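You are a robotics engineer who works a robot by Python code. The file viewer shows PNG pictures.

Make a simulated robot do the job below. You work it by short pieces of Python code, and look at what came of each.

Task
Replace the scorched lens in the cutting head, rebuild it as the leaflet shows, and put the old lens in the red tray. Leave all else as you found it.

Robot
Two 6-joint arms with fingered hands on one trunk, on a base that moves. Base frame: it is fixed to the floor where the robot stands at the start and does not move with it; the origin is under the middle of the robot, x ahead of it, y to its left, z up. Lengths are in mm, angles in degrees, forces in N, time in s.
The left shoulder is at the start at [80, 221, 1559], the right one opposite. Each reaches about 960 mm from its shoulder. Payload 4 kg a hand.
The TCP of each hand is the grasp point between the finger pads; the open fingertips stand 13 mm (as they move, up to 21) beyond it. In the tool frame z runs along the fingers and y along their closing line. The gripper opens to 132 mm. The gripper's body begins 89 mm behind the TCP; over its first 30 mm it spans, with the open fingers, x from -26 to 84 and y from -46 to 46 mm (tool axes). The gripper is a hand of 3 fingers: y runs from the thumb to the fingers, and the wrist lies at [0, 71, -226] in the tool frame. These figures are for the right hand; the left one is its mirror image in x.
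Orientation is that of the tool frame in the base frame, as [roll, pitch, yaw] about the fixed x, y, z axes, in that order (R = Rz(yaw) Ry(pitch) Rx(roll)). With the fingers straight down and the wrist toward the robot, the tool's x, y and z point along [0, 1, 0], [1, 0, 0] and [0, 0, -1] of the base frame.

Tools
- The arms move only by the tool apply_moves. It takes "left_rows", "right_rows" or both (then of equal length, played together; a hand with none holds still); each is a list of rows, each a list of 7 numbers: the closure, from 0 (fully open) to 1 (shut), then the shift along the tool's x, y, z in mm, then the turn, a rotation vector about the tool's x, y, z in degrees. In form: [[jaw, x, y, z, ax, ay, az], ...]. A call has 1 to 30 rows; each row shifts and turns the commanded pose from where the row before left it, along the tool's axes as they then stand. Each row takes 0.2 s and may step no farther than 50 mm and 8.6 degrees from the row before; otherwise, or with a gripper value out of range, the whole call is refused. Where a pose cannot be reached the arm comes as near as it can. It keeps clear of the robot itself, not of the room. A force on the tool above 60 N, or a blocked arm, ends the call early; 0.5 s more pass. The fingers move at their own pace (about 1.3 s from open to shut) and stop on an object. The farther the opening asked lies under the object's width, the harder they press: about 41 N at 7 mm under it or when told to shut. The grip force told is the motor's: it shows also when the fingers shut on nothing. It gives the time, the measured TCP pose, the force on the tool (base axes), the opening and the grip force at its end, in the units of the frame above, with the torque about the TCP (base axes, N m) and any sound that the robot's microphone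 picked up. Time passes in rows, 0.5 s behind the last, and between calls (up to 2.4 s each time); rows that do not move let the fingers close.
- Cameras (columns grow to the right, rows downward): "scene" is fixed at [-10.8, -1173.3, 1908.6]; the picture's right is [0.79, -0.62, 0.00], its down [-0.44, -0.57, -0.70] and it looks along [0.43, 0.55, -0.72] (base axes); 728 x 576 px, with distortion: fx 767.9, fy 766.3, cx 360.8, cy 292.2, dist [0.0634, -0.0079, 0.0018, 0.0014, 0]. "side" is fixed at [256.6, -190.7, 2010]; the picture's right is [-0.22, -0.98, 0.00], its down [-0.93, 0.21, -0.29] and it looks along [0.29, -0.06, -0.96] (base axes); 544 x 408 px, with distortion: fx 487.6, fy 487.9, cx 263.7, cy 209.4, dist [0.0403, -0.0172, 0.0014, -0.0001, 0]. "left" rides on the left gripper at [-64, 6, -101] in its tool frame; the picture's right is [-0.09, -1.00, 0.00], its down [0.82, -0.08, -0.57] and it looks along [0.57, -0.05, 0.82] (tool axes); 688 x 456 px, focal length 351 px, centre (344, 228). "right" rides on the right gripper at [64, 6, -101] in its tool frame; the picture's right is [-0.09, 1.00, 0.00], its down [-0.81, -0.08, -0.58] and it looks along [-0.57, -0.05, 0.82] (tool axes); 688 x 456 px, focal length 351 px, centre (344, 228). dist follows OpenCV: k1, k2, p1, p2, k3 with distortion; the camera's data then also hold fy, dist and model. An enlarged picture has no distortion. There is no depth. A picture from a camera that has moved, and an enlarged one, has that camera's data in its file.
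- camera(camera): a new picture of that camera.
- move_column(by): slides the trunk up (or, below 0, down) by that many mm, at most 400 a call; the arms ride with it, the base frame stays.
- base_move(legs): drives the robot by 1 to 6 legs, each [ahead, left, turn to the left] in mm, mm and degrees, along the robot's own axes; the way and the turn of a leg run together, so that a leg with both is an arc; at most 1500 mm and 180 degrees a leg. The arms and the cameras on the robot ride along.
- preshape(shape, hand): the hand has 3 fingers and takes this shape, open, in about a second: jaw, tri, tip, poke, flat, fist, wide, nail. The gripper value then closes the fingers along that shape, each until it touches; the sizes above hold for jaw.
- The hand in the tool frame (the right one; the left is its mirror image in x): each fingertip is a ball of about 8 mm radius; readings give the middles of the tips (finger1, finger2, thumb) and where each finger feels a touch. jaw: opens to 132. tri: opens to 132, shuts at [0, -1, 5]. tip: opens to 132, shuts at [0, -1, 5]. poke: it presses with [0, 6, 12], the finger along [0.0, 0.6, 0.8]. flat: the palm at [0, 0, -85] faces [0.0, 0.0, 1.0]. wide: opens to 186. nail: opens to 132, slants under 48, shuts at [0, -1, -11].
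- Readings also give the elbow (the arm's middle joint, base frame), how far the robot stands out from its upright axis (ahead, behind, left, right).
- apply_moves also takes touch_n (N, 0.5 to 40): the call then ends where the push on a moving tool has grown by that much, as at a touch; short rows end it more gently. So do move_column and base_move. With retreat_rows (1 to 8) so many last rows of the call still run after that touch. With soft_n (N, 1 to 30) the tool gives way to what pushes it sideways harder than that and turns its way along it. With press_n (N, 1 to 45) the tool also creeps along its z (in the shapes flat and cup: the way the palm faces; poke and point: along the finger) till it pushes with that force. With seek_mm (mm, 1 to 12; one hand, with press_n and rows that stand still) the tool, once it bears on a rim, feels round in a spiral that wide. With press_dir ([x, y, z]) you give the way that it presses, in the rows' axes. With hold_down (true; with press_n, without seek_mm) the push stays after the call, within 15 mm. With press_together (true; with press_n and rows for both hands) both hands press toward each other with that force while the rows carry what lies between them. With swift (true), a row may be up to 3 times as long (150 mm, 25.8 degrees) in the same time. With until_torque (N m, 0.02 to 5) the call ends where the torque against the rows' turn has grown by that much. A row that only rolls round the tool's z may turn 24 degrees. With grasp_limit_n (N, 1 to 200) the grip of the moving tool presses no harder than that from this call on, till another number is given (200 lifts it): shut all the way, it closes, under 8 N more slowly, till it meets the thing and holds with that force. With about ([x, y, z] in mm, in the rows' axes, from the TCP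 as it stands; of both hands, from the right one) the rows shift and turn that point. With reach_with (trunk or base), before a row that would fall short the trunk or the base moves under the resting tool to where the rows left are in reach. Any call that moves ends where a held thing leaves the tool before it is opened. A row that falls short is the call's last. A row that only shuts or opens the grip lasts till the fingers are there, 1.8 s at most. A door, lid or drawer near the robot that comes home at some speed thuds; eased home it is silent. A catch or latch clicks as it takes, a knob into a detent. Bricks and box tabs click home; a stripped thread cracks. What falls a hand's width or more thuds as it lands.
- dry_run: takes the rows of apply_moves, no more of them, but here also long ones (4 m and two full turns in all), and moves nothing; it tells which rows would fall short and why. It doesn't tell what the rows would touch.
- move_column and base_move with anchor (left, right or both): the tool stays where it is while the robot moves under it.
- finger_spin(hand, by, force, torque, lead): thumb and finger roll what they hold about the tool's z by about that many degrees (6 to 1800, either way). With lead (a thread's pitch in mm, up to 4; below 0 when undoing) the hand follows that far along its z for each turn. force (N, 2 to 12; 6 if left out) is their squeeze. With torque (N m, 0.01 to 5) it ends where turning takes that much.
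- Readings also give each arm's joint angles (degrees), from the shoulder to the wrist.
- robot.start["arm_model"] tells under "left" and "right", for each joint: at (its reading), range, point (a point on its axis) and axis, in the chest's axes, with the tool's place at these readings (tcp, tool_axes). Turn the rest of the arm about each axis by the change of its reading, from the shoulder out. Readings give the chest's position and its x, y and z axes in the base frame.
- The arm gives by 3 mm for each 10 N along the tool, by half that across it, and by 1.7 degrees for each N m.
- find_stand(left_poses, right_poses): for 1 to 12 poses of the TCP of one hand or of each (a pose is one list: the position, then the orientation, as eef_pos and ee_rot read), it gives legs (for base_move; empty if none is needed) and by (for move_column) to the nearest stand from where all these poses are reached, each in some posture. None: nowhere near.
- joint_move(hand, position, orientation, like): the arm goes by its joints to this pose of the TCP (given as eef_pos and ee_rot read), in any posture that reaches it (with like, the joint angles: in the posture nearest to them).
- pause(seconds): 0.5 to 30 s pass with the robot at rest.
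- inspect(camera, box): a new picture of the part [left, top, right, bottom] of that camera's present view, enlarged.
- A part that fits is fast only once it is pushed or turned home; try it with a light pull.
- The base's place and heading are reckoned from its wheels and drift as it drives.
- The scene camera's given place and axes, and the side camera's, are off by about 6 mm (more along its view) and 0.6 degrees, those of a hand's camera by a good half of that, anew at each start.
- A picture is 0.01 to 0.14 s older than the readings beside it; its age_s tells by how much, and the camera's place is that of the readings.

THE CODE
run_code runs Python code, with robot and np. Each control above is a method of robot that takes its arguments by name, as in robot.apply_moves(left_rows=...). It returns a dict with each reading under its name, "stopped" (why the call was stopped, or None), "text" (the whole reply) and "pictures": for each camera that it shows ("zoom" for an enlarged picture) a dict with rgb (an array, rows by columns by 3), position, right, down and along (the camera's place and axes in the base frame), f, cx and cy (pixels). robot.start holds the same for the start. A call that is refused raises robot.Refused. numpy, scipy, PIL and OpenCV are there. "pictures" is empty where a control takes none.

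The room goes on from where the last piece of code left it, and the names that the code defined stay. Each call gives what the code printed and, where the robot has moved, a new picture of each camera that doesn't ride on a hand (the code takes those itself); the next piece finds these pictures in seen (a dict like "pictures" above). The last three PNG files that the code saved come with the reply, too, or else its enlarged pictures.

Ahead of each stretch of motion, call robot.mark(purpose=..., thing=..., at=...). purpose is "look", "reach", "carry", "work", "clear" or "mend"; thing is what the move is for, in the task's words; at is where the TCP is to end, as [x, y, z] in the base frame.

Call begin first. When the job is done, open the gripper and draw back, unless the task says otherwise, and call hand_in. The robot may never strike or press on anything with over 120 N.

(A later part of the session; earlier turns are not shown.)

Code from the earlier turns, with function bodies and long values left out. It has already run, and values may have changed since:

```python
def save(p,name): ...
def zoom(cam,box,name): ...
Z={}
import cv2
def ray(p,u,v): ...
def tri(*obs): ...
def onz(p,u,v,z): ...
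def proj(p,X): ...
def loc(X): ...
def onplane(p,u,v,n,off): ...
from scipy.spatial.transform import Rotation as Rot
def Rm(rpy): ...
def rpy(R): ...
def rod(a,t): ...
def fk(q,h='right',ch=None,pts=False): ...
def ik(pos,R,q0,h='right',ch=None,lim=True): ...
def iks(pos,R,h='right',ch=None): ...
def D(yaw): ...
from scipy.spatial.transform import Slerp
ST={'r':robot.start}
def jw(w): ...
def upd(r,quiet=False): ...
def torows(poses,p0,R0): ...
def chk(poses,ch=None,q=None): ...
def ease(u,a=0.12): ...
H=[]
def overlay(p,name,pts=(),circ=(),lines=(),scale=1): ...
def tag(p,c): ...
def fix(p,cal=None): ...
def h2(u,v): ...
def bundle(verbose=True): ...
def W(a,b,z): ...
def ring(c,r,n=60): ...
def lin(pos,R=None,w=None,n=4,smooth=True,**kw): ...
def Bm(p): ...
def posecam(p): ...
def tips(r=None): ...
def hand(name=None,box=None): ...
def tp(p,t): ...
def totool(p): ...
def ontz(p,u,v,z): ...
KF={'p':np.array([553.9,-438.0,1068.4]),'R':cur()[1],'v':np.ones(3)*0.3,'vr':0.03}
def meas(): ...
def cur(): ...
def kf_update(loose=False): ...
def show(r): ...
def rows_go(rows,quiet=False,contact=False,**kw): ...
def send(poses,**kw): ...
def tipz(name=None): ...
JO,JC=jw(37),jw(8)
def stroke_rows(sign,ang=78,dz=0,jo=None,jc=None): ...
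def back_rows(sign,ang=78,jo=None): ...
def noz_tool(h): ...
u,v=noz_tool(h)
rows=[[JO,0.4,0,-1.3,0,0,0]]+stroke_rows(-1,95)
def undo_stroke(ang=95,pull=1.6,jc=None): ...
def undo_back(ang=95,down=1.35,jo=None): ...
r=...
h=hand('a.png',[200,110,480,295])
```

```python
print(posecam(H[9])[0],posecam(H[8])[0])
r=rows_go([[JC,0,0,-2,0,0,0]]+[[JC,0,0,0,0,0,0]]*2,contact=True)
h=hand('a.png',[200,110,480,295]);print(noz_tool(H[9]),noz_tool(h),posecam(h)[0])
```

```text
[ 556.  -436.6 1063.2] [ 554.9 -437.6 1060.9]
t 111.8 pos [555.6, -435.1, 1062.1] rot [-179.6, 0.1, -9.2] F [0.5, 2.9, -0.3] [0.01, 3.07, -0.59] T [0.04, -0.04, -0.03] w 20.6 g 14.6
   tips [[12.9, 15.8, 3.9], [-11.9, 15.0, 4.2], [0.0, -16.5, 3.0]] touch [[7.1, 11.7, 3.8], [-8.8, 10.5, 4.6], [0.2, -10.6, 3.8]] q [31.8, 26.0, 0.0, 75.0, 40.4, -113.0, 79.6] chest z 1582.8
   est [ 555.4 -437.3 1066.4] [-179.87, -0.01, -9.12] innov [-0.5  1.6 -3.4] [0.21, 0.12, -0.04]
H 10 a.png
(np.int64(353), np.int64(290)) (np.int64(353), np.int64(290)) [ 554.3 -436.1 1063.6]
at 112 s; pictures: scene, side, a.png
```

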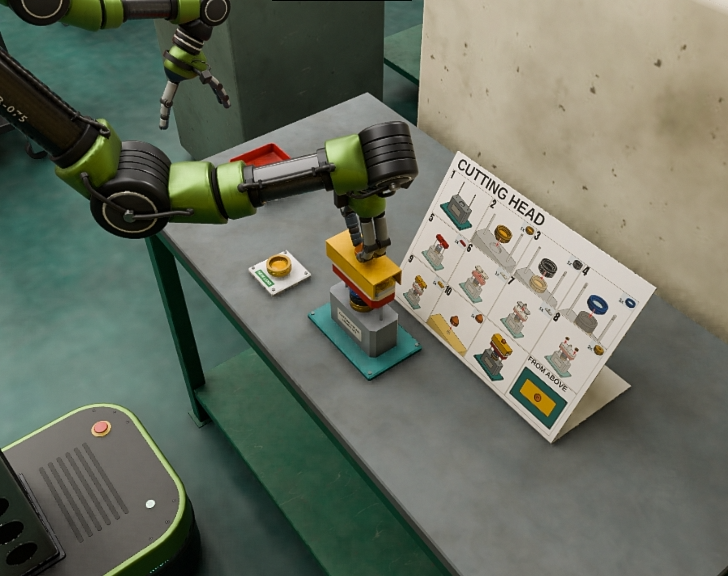

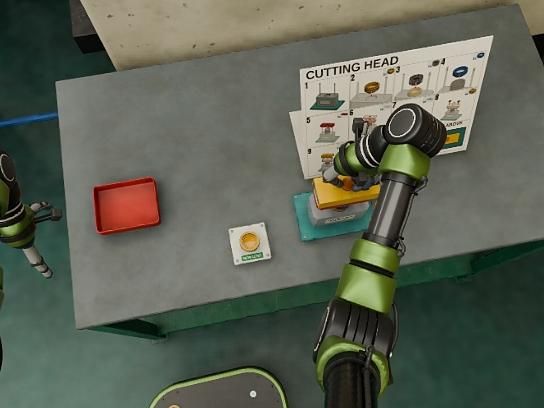

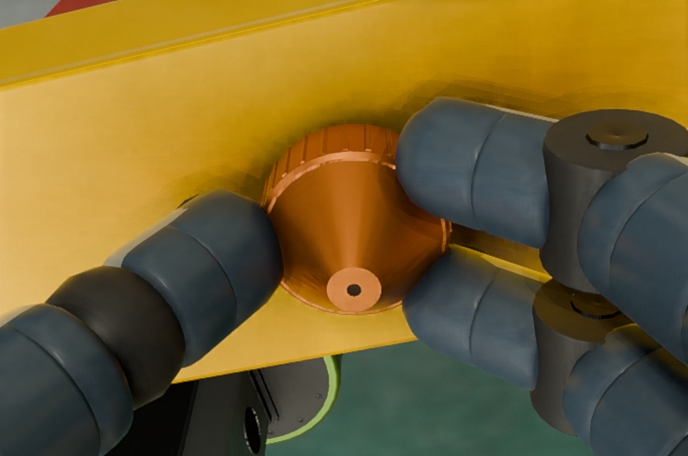

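```python
print(ST['r']['text'].split('\n')[-12:])
print(robot.dry_run(right_rows=[[JC,0,0,0,0,0,0]])['text'])
print(robot.dry_run(right_rows=[[JC,0,0,-3,0,0,0]]*6)['text'])
print(robot.dry_run(right_rows=[[JC,0,0,0,0,0,8]]+[[JC,0,0,-3,0,0,0]]*8)['text'])
```

```text
['right_grasp_force: 14.6', 'right_shape: tip', 'right_fingertips: [[12.9, 15.8, 3.9], [-11.9, 15.0, 4.2], [0.0, -16.5, 3.0]]', 'right_touch: [[7.1, 11.7, 3.8], [-8.8, 10.5, 4.6], [0.2, -10.6, 3.8]]', 'right_joint angles: [31.8, 26.0, 0.0, 75.0, 40.4, -113.0, 79.6]', 'right_elbow: [249.2, -324.2, 1263.2]', "right joints allow a turn about the tool's z of: [90.0, 0.0]", 'trunk travel left (down, up): [-836.0, 4.0]', 'robot x, y, heading: [3.0, -0.1, 0.0]', 'stands out: [726.0, 290.0, 292.0, 571.0]', 'chest position: [4.2, -1.6, 1582.8]', 'chest axes: [[1.0, 0.0, -0.0034], [0.0, 1.0, 0.0005], [0.0034, -0.0005, 1.0]]']
every row is in reach
right fingertips at the last pose, as now bent (base frame): [[565.0, -455.0, 1062.0], [541.0, -450.0, 1062.0], [558.0, -420.0, 1063.0]]
every row is in reach
right fingertips at the last pose, as now bent (base frame): [[565.0, -455.0, 1080.0], [541.0, -450.0, 1080.0], [558.0, -420.0, 1081.0]]
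every row is in reach
right fingertips at the last pose, as now bent (base frame): [[562.0, -456.0, 1086.0], [540.0, -448.0, 1086.0], [561.0, -421.0, 1087.0]]
at 112 s; pictures: scene, side
```

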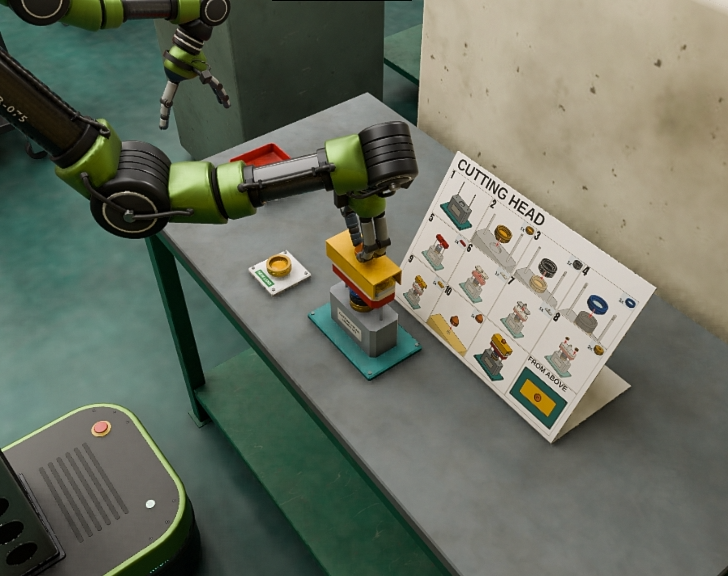

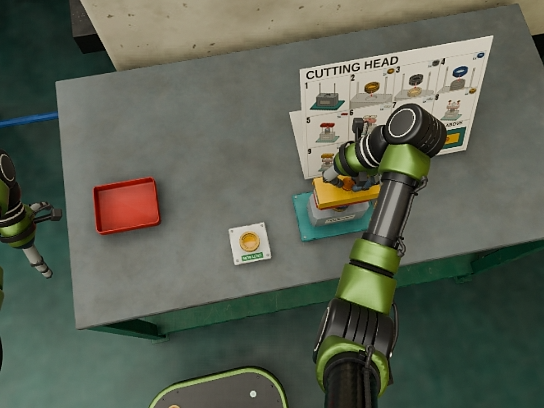

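```python
undo_back(95,3.3);show(ST['r']);print(cur()[0]);tipz()
r=undo_stroke(88,2.0);show(r);print(cur()[0],meas()[0])
h=hand('a.png',[200,110,480,295]);print(noz_tool(h))
```

```text
t 114.5 pos [556.8, -436.7, 1062.3] rot [180.0, 0.2, -104.1] F [0.0, 1.0, -0.5]  T [-0.01, 0.0, -0.03] w 37.3 g 0.1
   tips [[11.5, 26.1, 5.8], [-12.6, 25.6, 5.9], [-0.9, -27.0, 3.8]] touch None q [26.2, 11.6, 0.0, 96.0, 8.6, -68.3, 167.6] chest z 1583.1
[ 555.4 -437.1 1062.9]
nozzle tip px 352.9 123.7 rise 2.35
t 116.9 pos [556.0, -437.3, 1063.2] rot [-179.7, -0.1, -16.2] F [0.1, 4.0, -2.1] [-0.97, 4.32, -2.37] T [-0.01, -0.01, -0.03] w 17.5 g 15.0
   tips [[12.2, 14.5, 5.0], [-12.2, 14.0, 5.8], [1.1, -17.6, 3.7]] touch [[6.9, 11.7, 4.6], [-8.0, 10.4, 5.1], [-0.6, -11.7, 3.7]] q [32.2, 24.5, 0.0, 77.2, 41.2, -109.1, 85.4] chest z 1583.1
[ 555.4 -437.1 1064.9] [ 555.2 -436.3 1062.4]
H 11 a.png
(np.int64(349), np.int64(293))
at 117 s; pictures: scene, side, a.png
```

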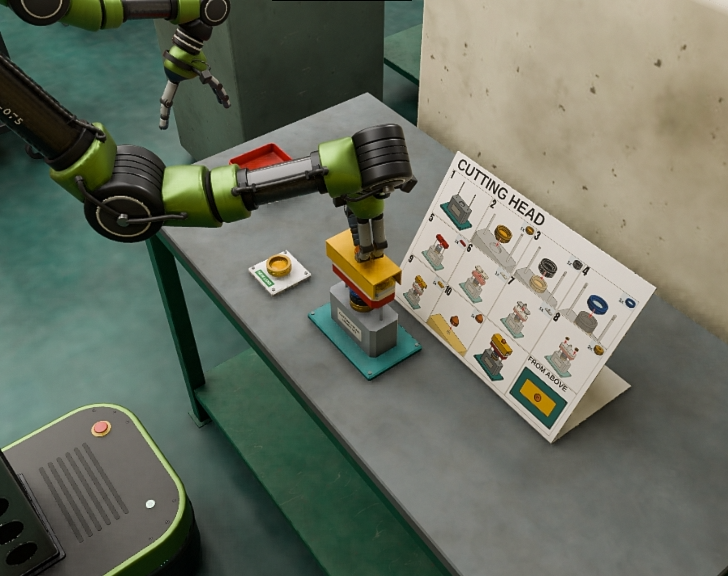

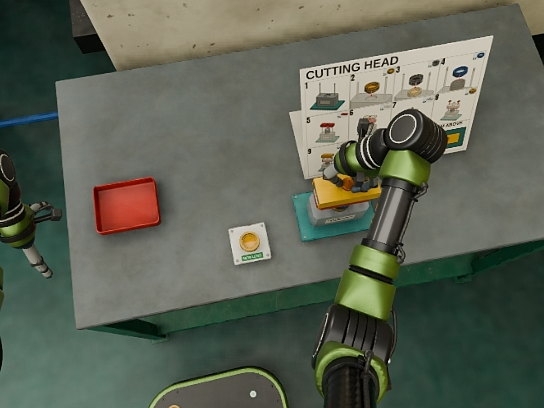

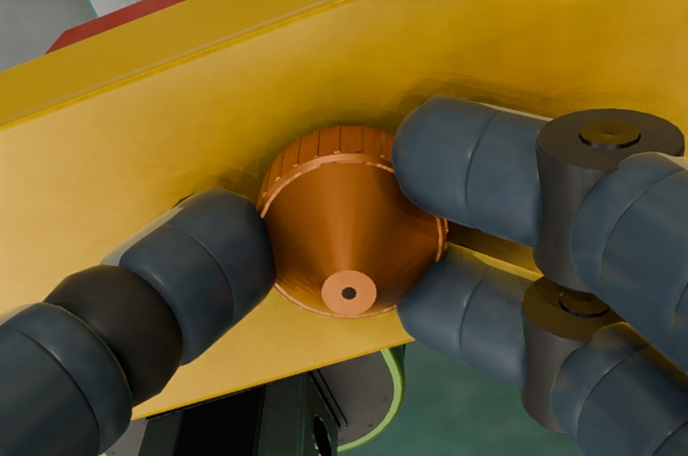

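```python
for k in range(6):
    undo_back(88,1.85);tipz()
    r=undo_stroke(88,2.1);F=r.get('right_mean force');print(k,F,r['right_torque'],r['right_gripper_width'],meas()[0],cur()[0],r['stopped'])
    if r['stopped'] or F[2]>-1.1: break
show(ST['r'])
h=hand('a.png',[200,110,480,295]);print(noz_tool(h))
```

```text
nozzle tip px 353.0 123.2 rise 2.56
0 [-1.22, 3.86, -1.36] [-0.01, -0.01, -0.05] 19.7 [ 555.2 -436.  1063.2] [ 555.4 -437.1 1065.2] None
nozzle tip px 353.0 122.7 rise 2.8
1 [0.53, 4.19, -2.32] [0.01, 0.0, -0.05] 19.7 [ 554.9 -435.4 1063.4] [ 555.5 -436.8 1065.4] None
nozzle tip px 352.9 122.0 rise 3.11
2 [-0.44, 3.25, -2.31] [0.01, 0.0, -0.06] 20.8 [ 554.8 -436.  1063.7] [ 555.8 -436.9 1065.5] None
nozzle tip px 352.8 121.6 rise 3.3
3 [-0.46, 2.96, -2.61] [-0.02, 0.0, -0.05] 19.6 [ 555.2 -436.6 1063.1] [ 555.7 -436.9 1065.5] None
nozzle tip px 352.8 121.1 rise 3.52
4 [-0.73, 3.96, -0.79] [0.02, 0.02, -0.02] 20.8 [ 554.6 -435.9 1062.2] [ 555.8 -436.8 1065.5] None
t 143.2 pos [554.5, -436.0, 1061.7] rot [-179.7, 0.0, -16.4] F [-0.3, 3.4, -1.0] [-0.73, 3.96, -0.79] T [0.02, 0.02, -0.02] w 20.8 g 16.0
   tips [[12.5, 15.6, 4.3], [-11.5, 14.7, 4.2], [0.2, -18.1, 3.2]] touch [[7.9, 10.9, 4.2], [-6.4, 11.3, 3.5], [-0.8, -12.1, 3.3]] q [32.2, 24.4, 0.0, 77.4, 41.2, -109.0, 85.5] chest z 1582.7
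H 12 a.png
(np.int64(352), np.int64(295))
at 143 s; pictures: scene, side, a.png
```

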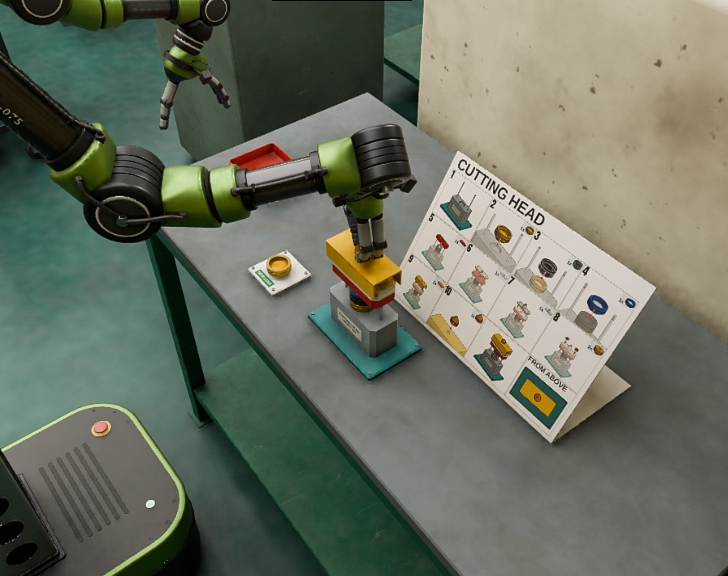

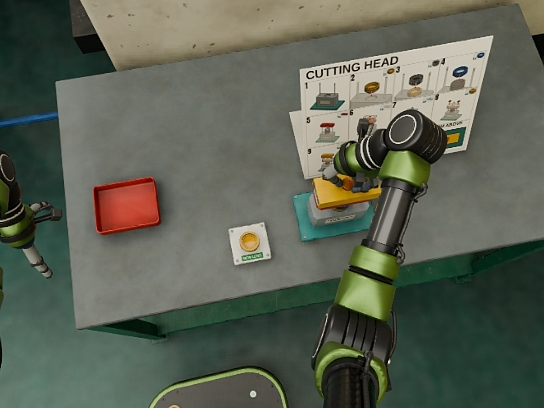

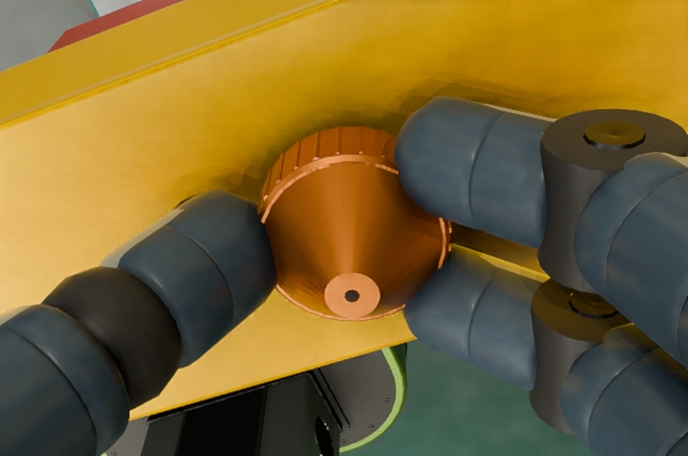

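```python
r=rows_go([[JC,0,0,-3,0,0,0]]+[[JC,0,0,0,0,0,0]]*2,contact=True)
h=hand('a.png',[200,110,480,295]);print(noz_tool(h),meas()[0])
```

```text
t 143.9 pos [554.9, -435.6, 1063.4] rot [-179.6, 0.1, -16.1] F [0.0, 4.0, -5.7] [-0.03, 4.07, -4.83] T [0.01, -0.01, -0.02] w 20.7 g 14.6
   tips [[12.5, 15.6, 4.3], [-11.5, 14.7, 4.2], [0.2, -18.1, 3.2]] touch [[8.5, 11.5, 3.4], [-6.9, 11.3, 4.1], [-1.0, -12.1, 2.7]] q [32.2, 24.4, 0.0, 77.6, 41.3, -109.4, 85.7] chest z 1583.1
   est [ 555.8 -436.9 1068.5] [-179.82, -0.16, -16.08] innov [-0.1  0.4 -4.9] [0.23, 0.25, -0.1]
H 13 a.png
(np.int64(352), np.int64(293)) [ 555.7 -436.4 1063.5]
at 144 s; pictures: scene, side, a.png
```

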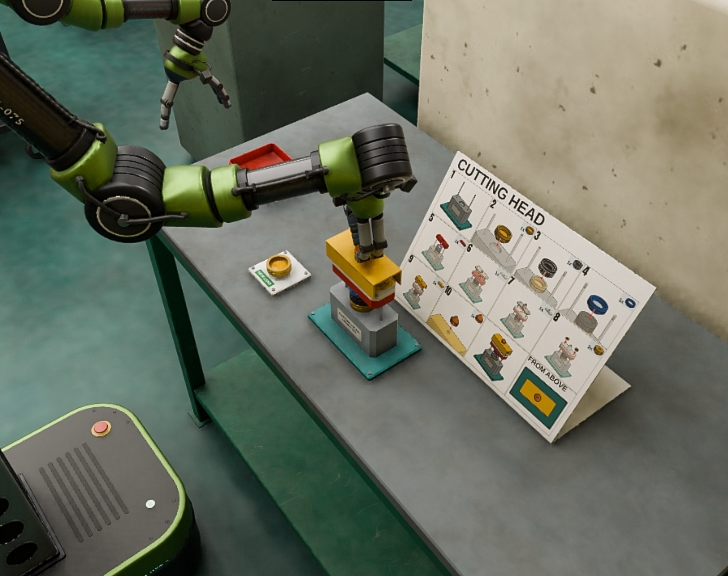

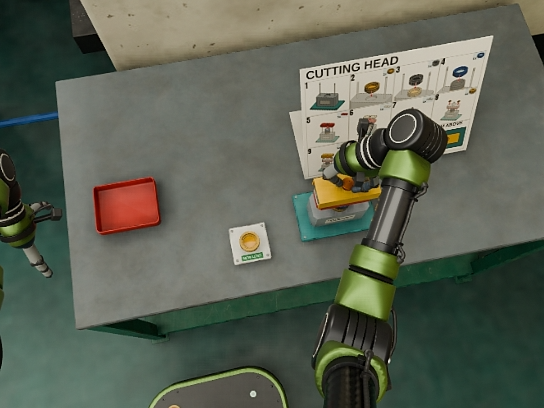

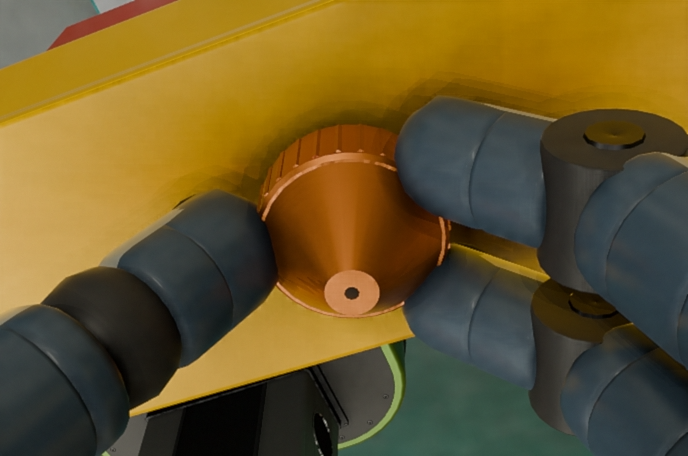

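```python
down=4.9
for k in range(7):
    undo_back(88,down);tipz();down=3.3
    r=undo_stroke(88,3.5);F=r.get('right_mean force');m=meas()[0];print(k,F,r['right_torque'],r['right_gripper_width'],m,cur()[0],r['stopped'])
    if r['stopped'] or F[2]>-1.2: break
show(ST['r'])
h=hand('a.png',[200,110,480,295]);print(noz_tool(h))
```

```text
nozzle tip px 352.9 120.5 rise 3.79
0 [-0.56, 3.29, -3.28] [0.0, 0.0, -0.04] 19.0 [ 554.6 -436.4 1063.8] [ 555.7 -437.  1066.8] None
nozzle tip px 352.8 119.8 rise 4.09
1 [-0.57, 0.83, -0.28] [0.0, -0.02, -0.02] 20.8 [ 554.6 -436.9 1067.3] [ 555.8 -436.8 1067.2] None
t 155.5 pos [554.5, -437.0, 1067.2] rot [-179.8, -0.4, -16.0] F [-0.8, 0.0, -0.8] [-0.57, 0.83, -0.28] T [0.0, -0.02, -0.02] w 20.8 g 10.2
   tips [[11.5, 17.6, 4.4], [-12.3, 15.5, 4.1], [-0.3, -16.7, 3.4]] touch [[7.6, 11.9, 5.1], [-7.8, 12.0, 4.3], [-1.2, -11.3, 1.7]] q [32.2, 24.4, 0.0, 78.2, 41.4, -109.5, 85.5] chest z 1583.1
H 14 a.png
(np.int64(362), np.int64(286))
at 156 s; pictures: scene, side, a.png
```

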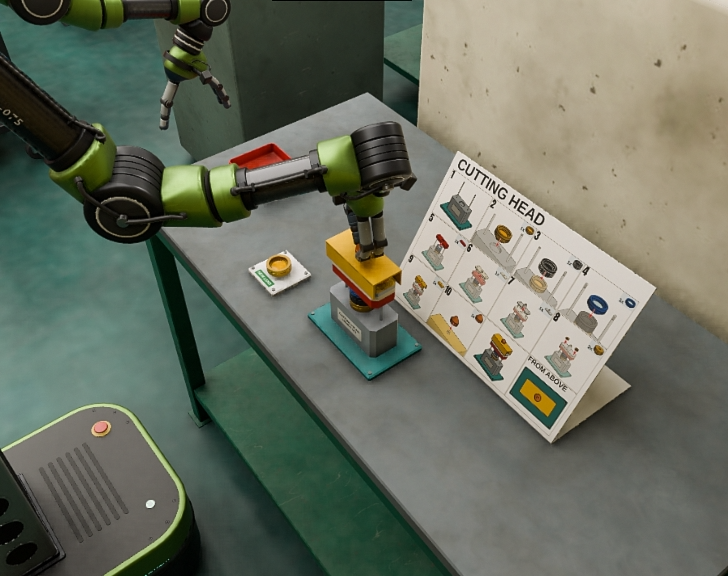

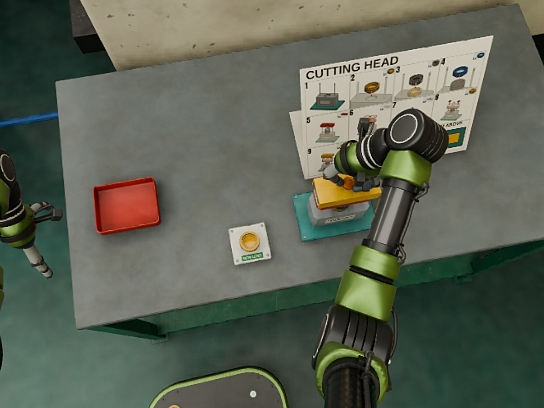

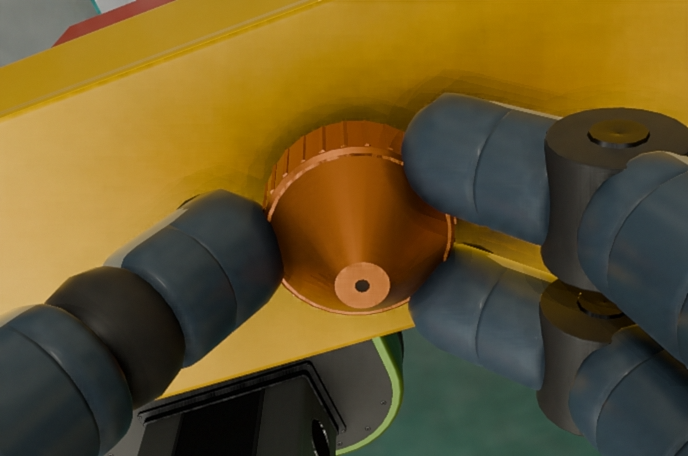

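```python
def mkpath(wps,R1=None,w=None,v=32,rad=30,rot=(0.1,0.85),jaw=(0.1,0.7),acc=0.22,nmin=4,p0=None,R0=None):
    if p0 is None: p0,R0=cur()
    R1=R0 if R1 is None else R1;pts=[p0]+[np.array(x,float) for x in wps];dense=[p0]
    rads=rad if hasattr(rad,'__len__') else [rad]*len(pts)
    for i in range(1,len(pts)-1):
        a,b,c=pts[i-1],pts[i],pts[i+1];la,lc=np.linalg.norm(b-a),np.linalg.norm(c-b)
        ra=min(rads[i-1],la*(0.95 if i==1 else 0.5));rc=min(rads[i-1],lc*(0.95 if i==len(pts)-2 else 0.5))
        A=b+(a-b)/la*ra;Cc=b+(c-b)/lc*rc
        dense+=[(1-t)**2*A+2*t*(1-t)*b+t*t*Cc for t in np.linspace(0,1,15)]
    dense.append(pts[-1]);dense=np.array(dense);sarc=np.r_[0,np.cumsum(np.linalg.norm(np.diff(dense,axis=0),axis=1))];L=sarc[-1]
    ang=np.degrees(Rot.from_matrix(R0.T@R1).magnitude())
    n=int(max(nmin,np.ceil(L/v/(1-acc)),np.ceil(ang*1.25/8.2/(rot[1]-rot[0])/(1-acc))))
    n=min(n,30)
    sl=Slerp([0,1],Rot.from_matrix([R0,R1]));j0=ST['jaw'];j1=j0 if w is None else jw(w);poses=[]
    for i in range(1,n+1):
        s=float(np.clip(ease(i/n,acc),0,1));pp=np.array([np.interp(s*L,sarc,dense[:,k]) for k in range(3)])
        u=float(np.clip(ease(np.clip((s-rot[0])/(rot[1]-rot[0]),0,1),0.2),0,1));uj=float(np.clip((s-jaw[0])/(jaw[1]-jaw[0]),0,1))
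        poses.append((pp,sl(u).as_matrix(),j0+(j1-j0)*uj))
    return poses
def go(wps,R1=None,w=None,kw={},**a):
    poses=mkpath(wps,R1,w,**a);em,qs=chk(poses)
    assert em<0.5 and np.abs(qs[:,5]).max()<113 and np.abs(qs[:,6]).max()<171 and qs[:,3].min()>12,(em,qs)
    return send(poses,**kw)
NOZ_OFF=dict(pose=cur(),px=noz_tool(H[14]))
SP={'noz':np.array([445,-440.])}
robot.mark(purpose='carry',thing='nozzle: set it on the table',at=[445,-440,864])
p0,_=cur()
r=go([[p0[0],p0[1],1088],[445,-440,1088],[445,-440,880]],D(-70),rad=[10,50],rot=(0.02,0.6),v=28)
h=hand('a.png',[200,110,480,295]);print(noz_tool(h))
```

```text
t 159.7 pos [445.3, -440.1, 880.0] rot [179.9, -0.1, -70.1] F [-0.5, 0.0, -0.4]  T [0.03, -0.03, 0.0] w 20.1 g 10.7
   tips [[11.5, 16.1, 5.2], [-12.3, 15.5, 4.1], [-0.3, -18.8, 4.7]] touch [[7.8, 12.0, 5.9], [-7.2, 11.5, 4.2], [-1.0, -10.5, 4.5]] q [39.4, 2.4, 0.0, 76.4, 38.8, -61.9, 106.9] chest z 1583.3
   est [ 444.6 -440.2  879.8] [179.96, -0.03, -70.01] innov [-1.2 -0.5 -0.6] [-0.13, 0.11, -0.04]
H 15 a.png
(np.int64(356), np.int64(286))
at 160 s; pictures: scene, side, a.png
```

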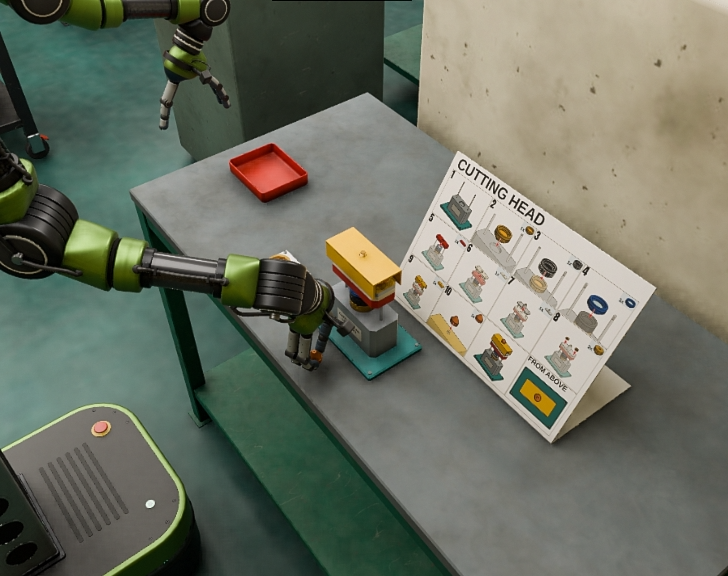

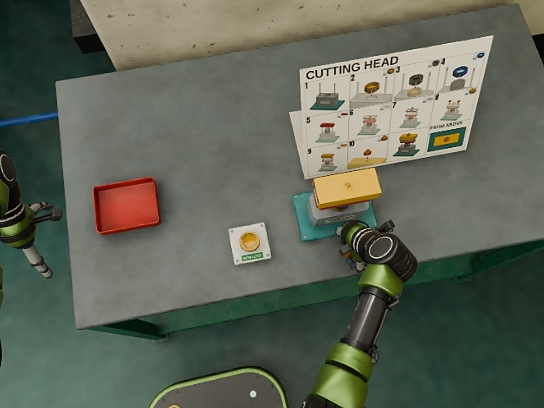

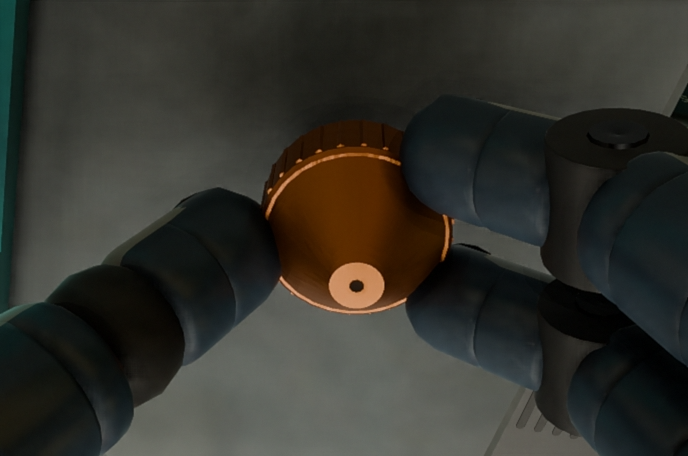

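```python
def down(dist,touch=2.0,step=4.0,**kw):
    n=int(np.ceil(dist/step));return rows_go([[ST['jaw'],0,0,dist/n,0,0,0]]*n,touch_n=touch,**kw)
r=down(24)
h=hand('a.png',[200,110,480,295]);print(noz_tool(h))
Z['c4']=tag(zoom('scene',[325,220,410,290],'b.png'),'scene')
Z['s4']=tag(zoom('side',[305,155,395,225],'c.png'),'side')
```

```text
t 161.5 pos [444.9, -440.9, 863.3] rot [179.9, -0.1, -70.1] F [0.5, -0.1, -1.0]  T [0.02, -0.05, 0.02] w 20.1 g 11.8
   tips [[11.6, 15.7, 5.4], [-12.3, 15.5, 4.1], [-0.1, -17.2, 3.3]] touch [[7.8, 12.3, 5.2], [-6.8, 11.8, 4.3], [-1.2, -10.8, 4.4]] q [39.3, 3.4, 0.0, 72.6, 39.8, -59.6, 104.9] chest z 1583.2
   STOP stopped in row 6 (right hand): the force on the tool changed by as much as was asked; the commanded pose now lies on the row's line, as far along as the tool got
   est [ 444.9 -440.3  863.9] [179.95, -0.04, -70.02] innov [ 0.7 -0.2  8.2] [-0.08, 0.01, -0.02]
H 16 a.png
(np.int64(360), np.int64(287))
at 161 s; pictures: scene, side, a.png, b.png, c.png
```

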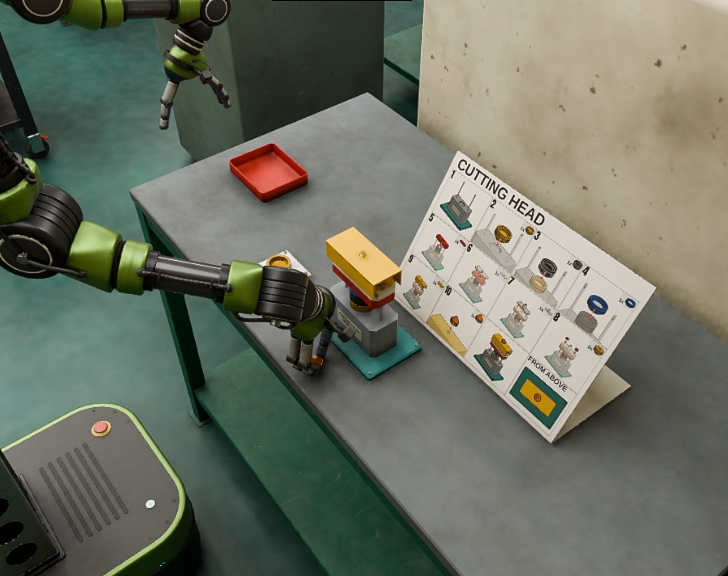

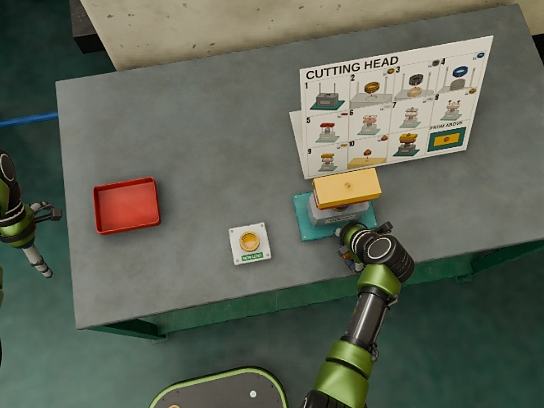

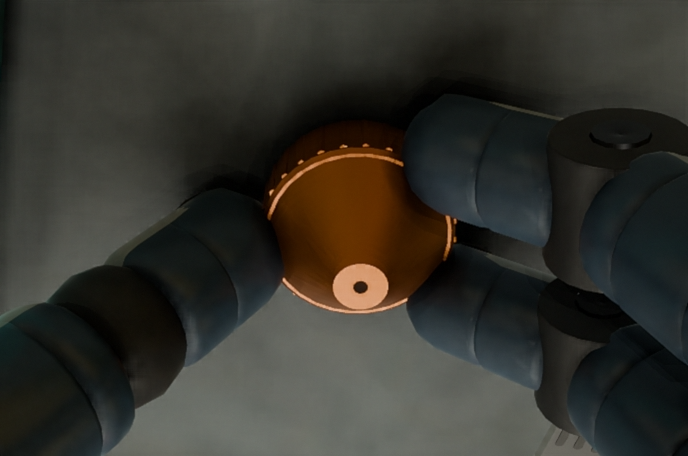

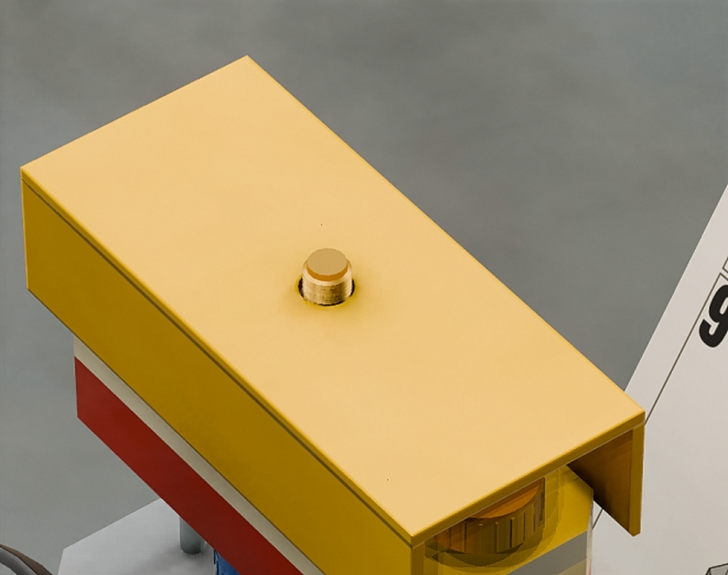

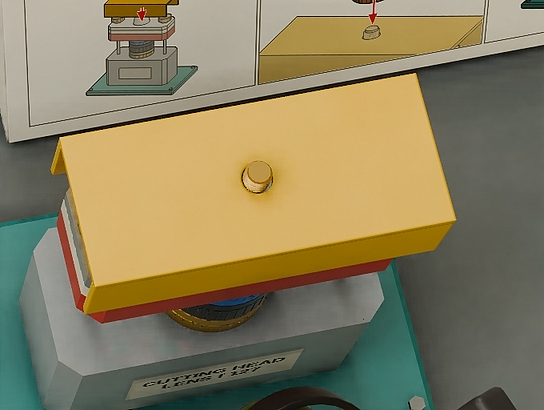

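```python
SP['noz_pose']=cur()
X,e=tri((fix(Z['c4']),327.5,264),(fix(Z['s4']),258.5,172));print('stud top',X,e)
robot.mark(purpose='clear',thing='nozzle',at=[445,-440,900])
r=rows_go([[jw(40),0,0,-0.5,0,0,0],[jw(40),0,0,0,0,0,0]],quiet=True)
h=hand('a.png',[200,110,480,295]);print(noz_tool(h),ontz(h,*noz_tool(h),-8.5))
YH=-91.5
robot.mark(purpose='reach',thing='yellow cover',at=[555.6,-437.5,1039])
p0,_=cur()
r=go([[p0[0],p0[1],1095],[555.6,-437.5,1095],[555.6,-437.5,1066]],D(YH),w=78,rad=[50,25],rot=(0.1,0.75),jaw=(0.3,0.8),v=36)
h=hand();overlay(fix(h),'b.png',circ=[(t,8.3) for t in tips()],lines=[[W(a,b,1048.5) for a,b in [(-28.7,-66.7),(-28.7,66.7),(28.7,66.7),(28.7,-66.7),(-28.7,-66.7)]],ring(W(0,0,1056),4)],scale=2)
```

```text
stud top [ 555.4 -437.6 1054.3] [0.1, 0.1]
H 17 a.png
(np.int64(357), np.int64(282)) [ 0.8  1.1 -8.5]
t 166.0 pos [556.0, -437.3, 1066.9] rot [179.9, -0.1, -91.5] F [-0.2, -0.1, -0.3]  T [-0.02, 0.01, -0.03] w 76.9 g 0.1
   tips [[12.0, 45.5, 5.1], [-12.2, 47.1, 4.7], [-0.1, -47.4, 4.0]] touch None q [27.9, 12.4, 0.0, 95.6, 17.4, -71.8, 153.5] chest z 1583.3
   est [ 555.5 -437.4 1066.8] [179.97, -0.05, -91.49] innov [-0.1  0.1  1.8] [-0.17, 0.12, 0.05]
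H 18 None
at 166 s; pictures: scene, side, a.png, b.png
```

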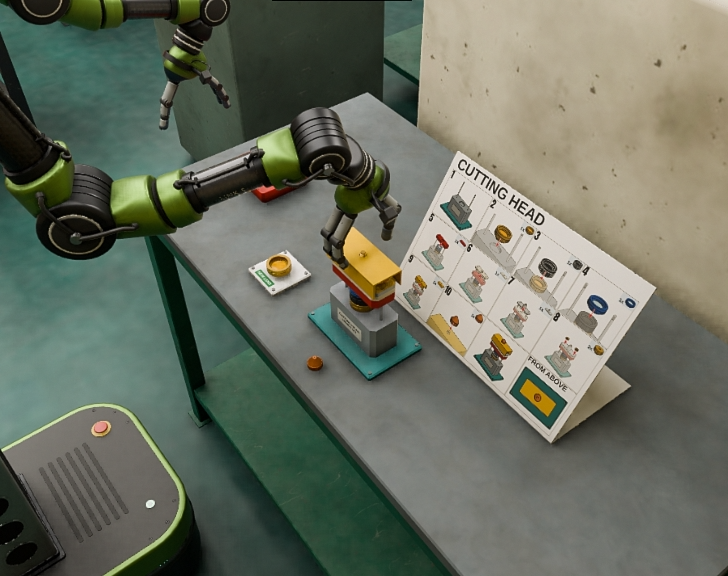

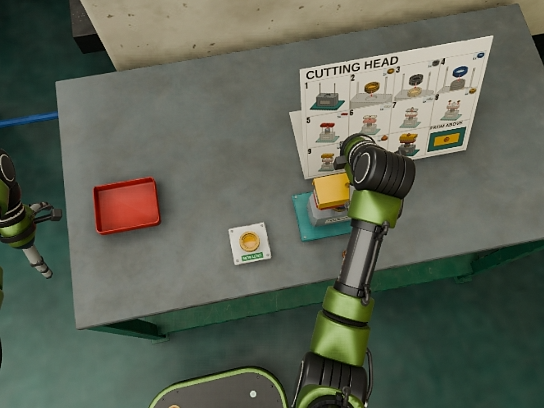

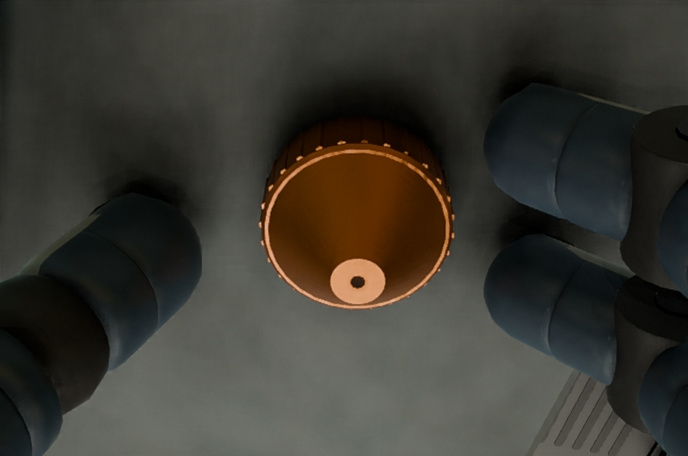

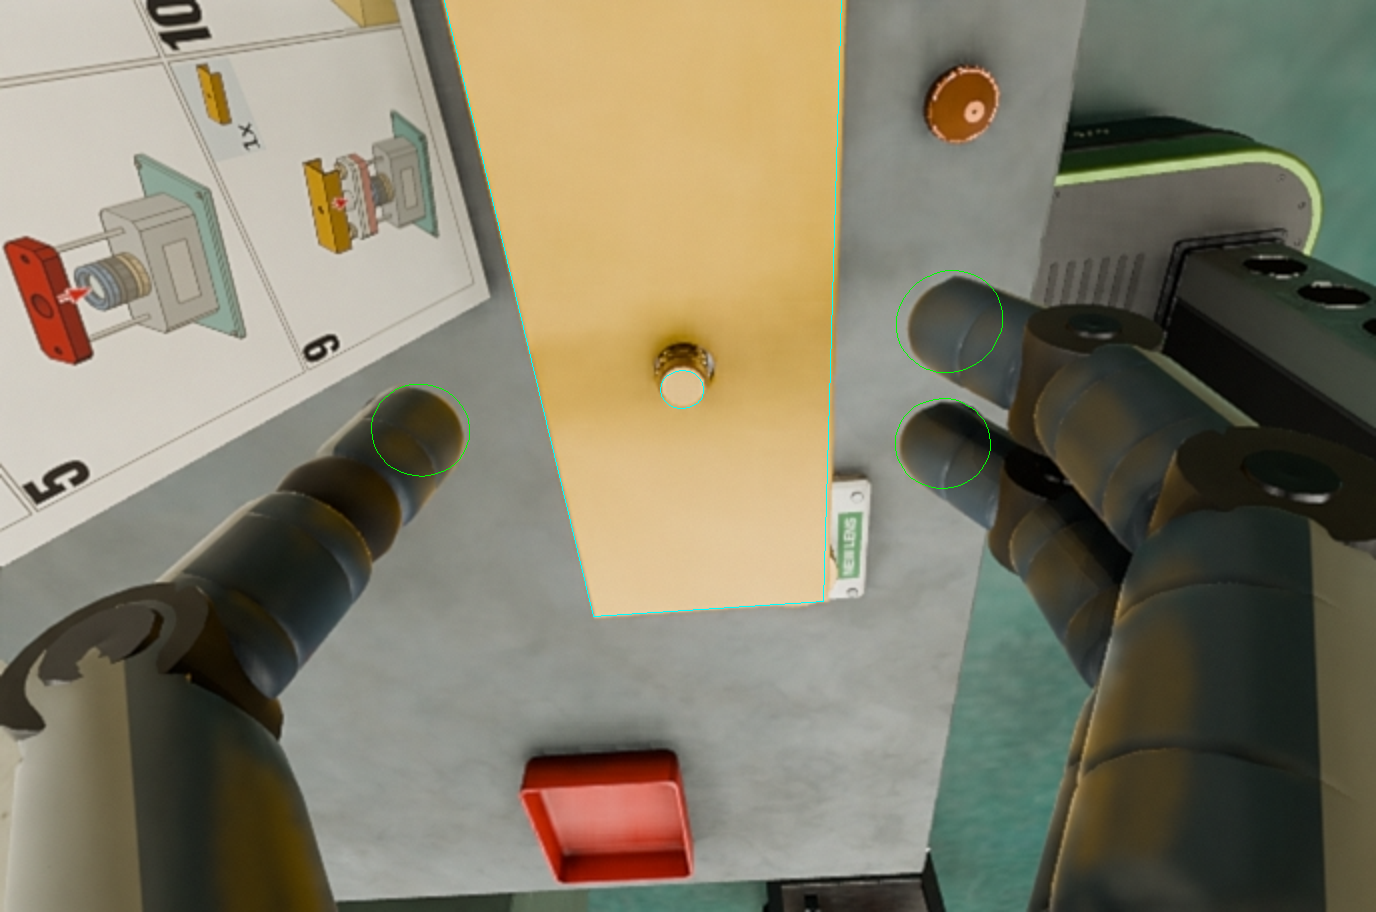

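```python
r=lin([555.5,-437.5,1042],D(YH),w=72,n=4,quiet=True)
r=rows_go([[jw(40),0,0,0,0,0,0],[jw(40),0,0,0,0,0,0],[jw(40),0,0,0,0,0,0]],grasp_limit_n=15,contact=True)
COV=dict(pose=cur());COV['h0']=hand('a.png')
robot.mark(purpose='carry',thing='yellow cover: set it on the table',at=[455,-630,878])
r=lin(cur()[0]+[0,0,22],n=4,contact=True)
COV['h1']=hand('b.png')
```

```text
t 168.5 pos [556.1, -436.5, 1040.4] rot [180.0, -0.2, -91.5] F [-0.5, -0.1, 0.2] [-0.08, 0.06, 0.16] T [-0.01, 0.01, 0.03] w 52.3 g 14.5
   tips [[11.7, 34.2, 5.6], [-12.5, 33.6, 4.3], [0.2, -33.2, 3.8]] touch [[12.1, 29.9, 6.2], [-12.4, 29.2, 5.4], [0.0, -27.7, 4.7]] q [28.0, 11.7, 0.0, 92.3, 17.9, -67.8, 152.1] chest z 1583.3
   est [ 555.5 -437.2 1041.5] [179.97, -0.04, -91.49] innov [-0.2  0.6 -1.3] [-0.13, 0.03, 0.03]
H 19 a.png
t 169.7 pos [555.4, -437.7, 1062.3] rot [180.0, -0.2, -91.5] F [0.4, -0.6, -1.7]  T [-0.01, 0.01, -0.02] w 52.3 g 15.6
   tips [[11.4, 34.6, 4.0], [-12.5, 33.6, 4.3], [-0.1, -35.1, 4.2]] touch [[11.8, 29.2, 4.8], [-11.9, 28.5, 4.4], [0.1, -28.2, 3.7]] q [28.0, 12.2, 0.0, 95.2, 17.6, -71.2, 153.2] chest z 1582.4
   est [ 555.5 -437.2 1063.5] [179.97, -0.04, -91.49] innov [-0.3 -0.3 -1. ] [-0.09, 0.0, 0.02]
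H 20 b.png
at 170 s; pictures: scene, side, a.png, b.png
```

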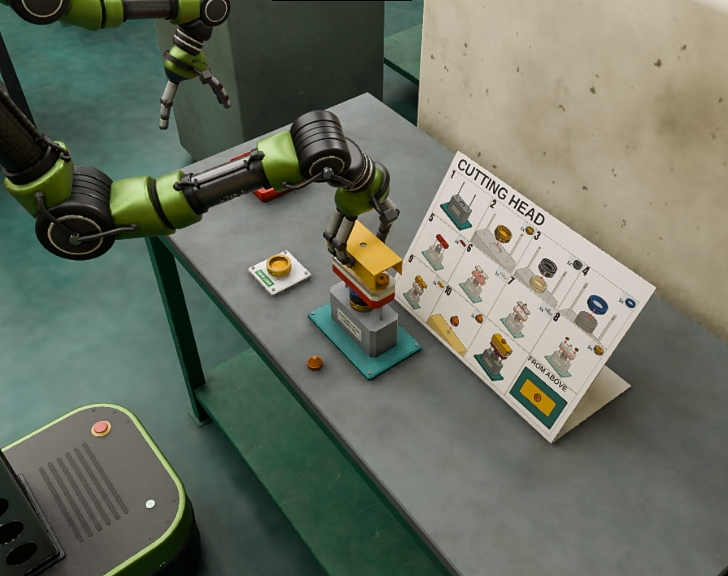

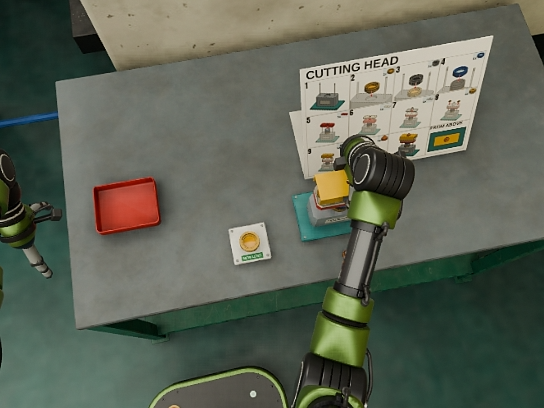

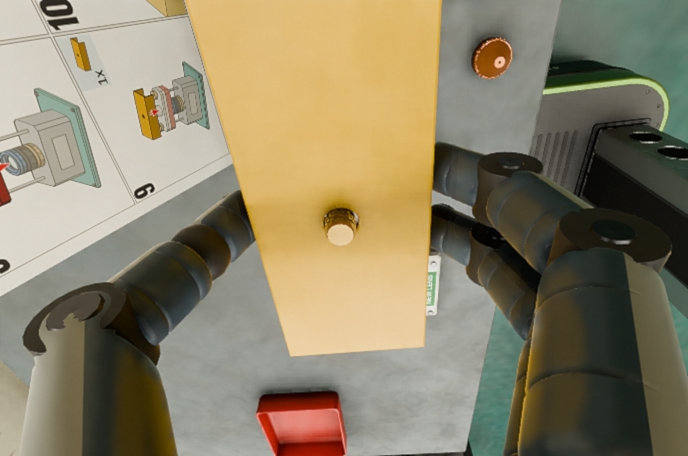

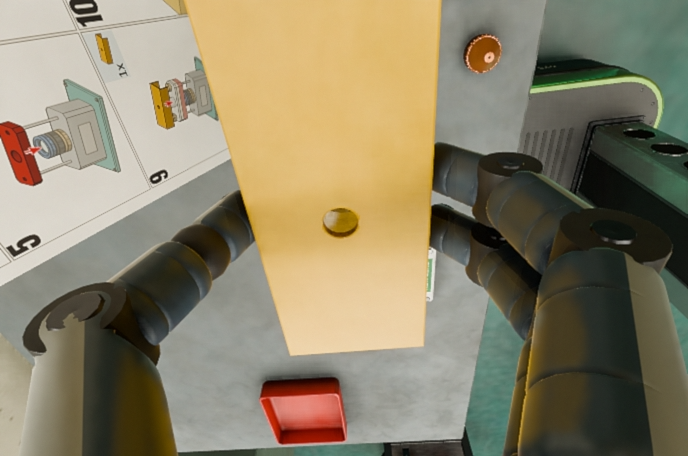

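```python
p0,_=cur()
r=go([[p0[0],p0[1],1108],[455,-628,1095],[455,-628,887]],D(YH),rad=[15,70],v=38,kw=dict(quiet=True))
r=down(14,step=3.5)
COV['table']=cur();COV['h2']=hand('a.png')
Z['c5']=tag(zoom('scene',[325,225,415,320],'b.png'),'scene')
Z['s5']=tag(zoom('side',[300,165,390,235],'c.png'),'side')
```

```text
t 174.7 pos [454.9, -629.4, 877.3] rot [179.8, 0.2, -91.5] F [0.6, -0.3, 0.4]  T [0.02, 0.06, -0.01] w 52.1 g 15.0
   tips [[11.4, 34.6, 4.0], [-12.5, 33.6, 4.3], [-0.1, -35.1, 4.2]] touch [[11.4, 29.2, 4.1], [-12.5, 29.4, 4.8], [-0.1, -29.1, 3.8]] q [53.3, 25.9, 0.0, 43.4, 41.3, -50.1, 106.4] chest z 1582.4
   STOP stopped in row 4 (right hand): the force on the tool changed by as much as was asked; the commanded pose now lies on the row's line, as far along as the tool got
   est [ 454.6 -628.1  877.6] [179.93, 0.09, -91.49] innov [-0.5 -0.7  4.8] [0.11, 0.18, -0.01]
H 21 a.png
at 175 s; pictures: scene, side, a.png, b.png, c.png
```

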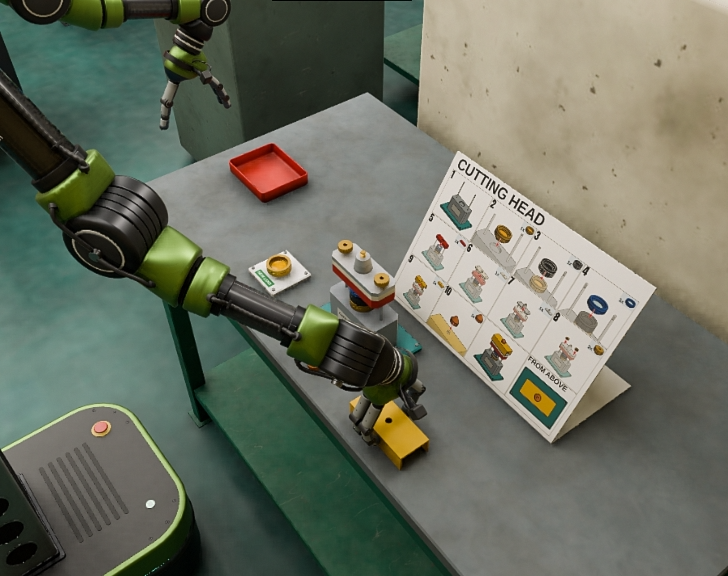

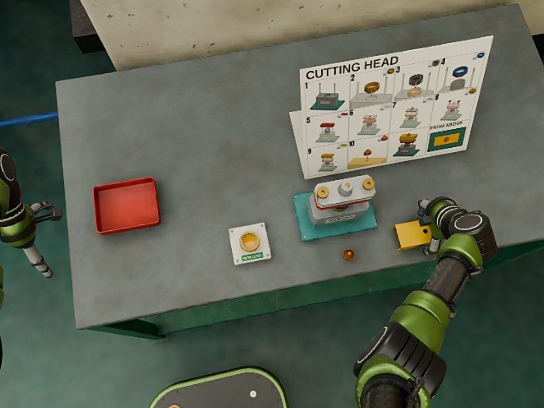

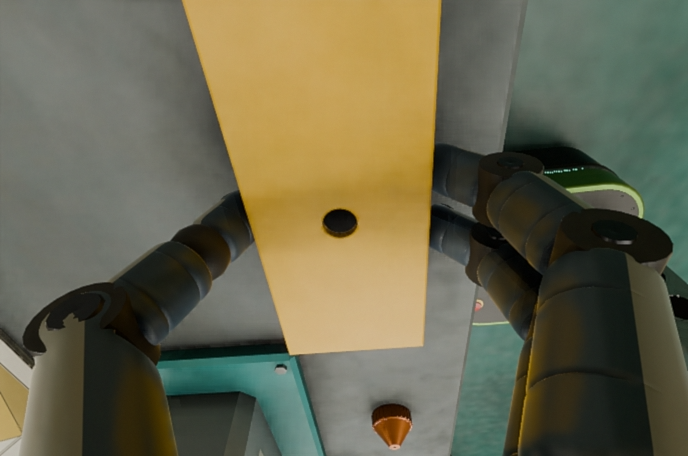

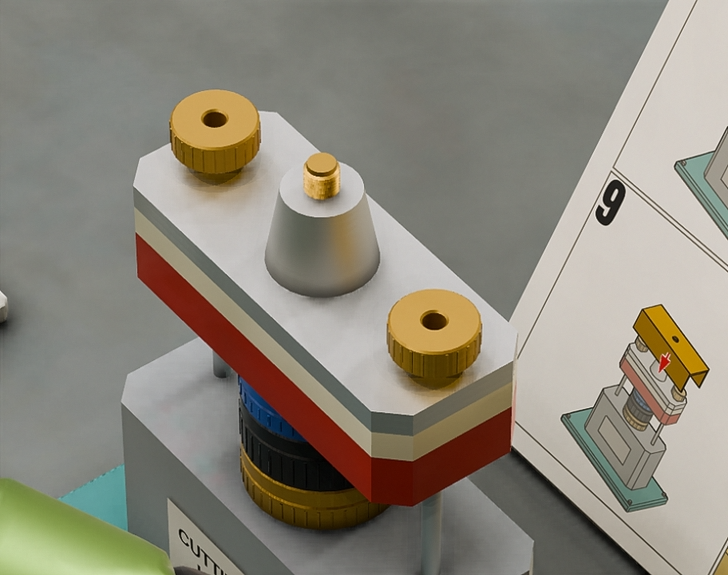

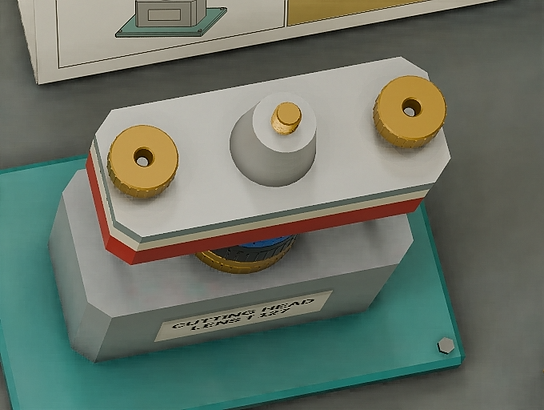

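```python
c5,s5=fix(Z['c5']),fix(Z['s5'])
NL,e=tri((c5,214.5,118.5),(s5,143.5,156));print('L nut top',NL,e,loc(NL))
NR,e=tri((c5,434,320),(s5,412,107));print('R nut top',NR,e,loc(NR))
print('stud',tri((c5,321.5,164),(s5,287.5,113)))
for a,b in [((371,411),(434,184)),((413,414),(450,156)),((134,186),(139,238)),((141,157),(111,220)),((517,331),(403,57)),((515,359),(432,75)),]:
    X,e=tri((c5,*a),(s5,*b));print('grey corner',loc(X),e)
L=[]
for Nn in (NL,NR):
    L+=[ring(Nn,12.8),ring(Nn-[0,0,10],13),ring(Nn,3.5),ring([Nn[0],Nn[1],1019],8)]
overlay(c5,'a.png',lines=L,scale=2)
```

```text
L nut top [ 556.6 -387.  1034.4] [0.2, 0.2] [  -0.3   50.5 1034.4]
R nut top [ 554.3 -487.8 1034.3] [0.0, 0.0] [   0.1  -50.4 1034.3]
stud (array([ 555.4, -437.5, 1054.3]), [0.1, 0.1])
grey corner [ -25.5  -55.5 1018.9] [0.4, 0.4]
grey corner [ -16.8  -63.7 1019.5] [0.3, 0.3]
grey corner [ -25.4   55.9 1018.2] [0.3, 0.3]
grey corner [ -16.9   64.5 1018.3] [0.2, 0.2]
grey corner [  24.4  -56.1 1020.1] [0.0, 0.0]
grey corner [  15.9  -65.  1021. ] [0.7, 0.7]
at 175 s; pictures: a.png
```

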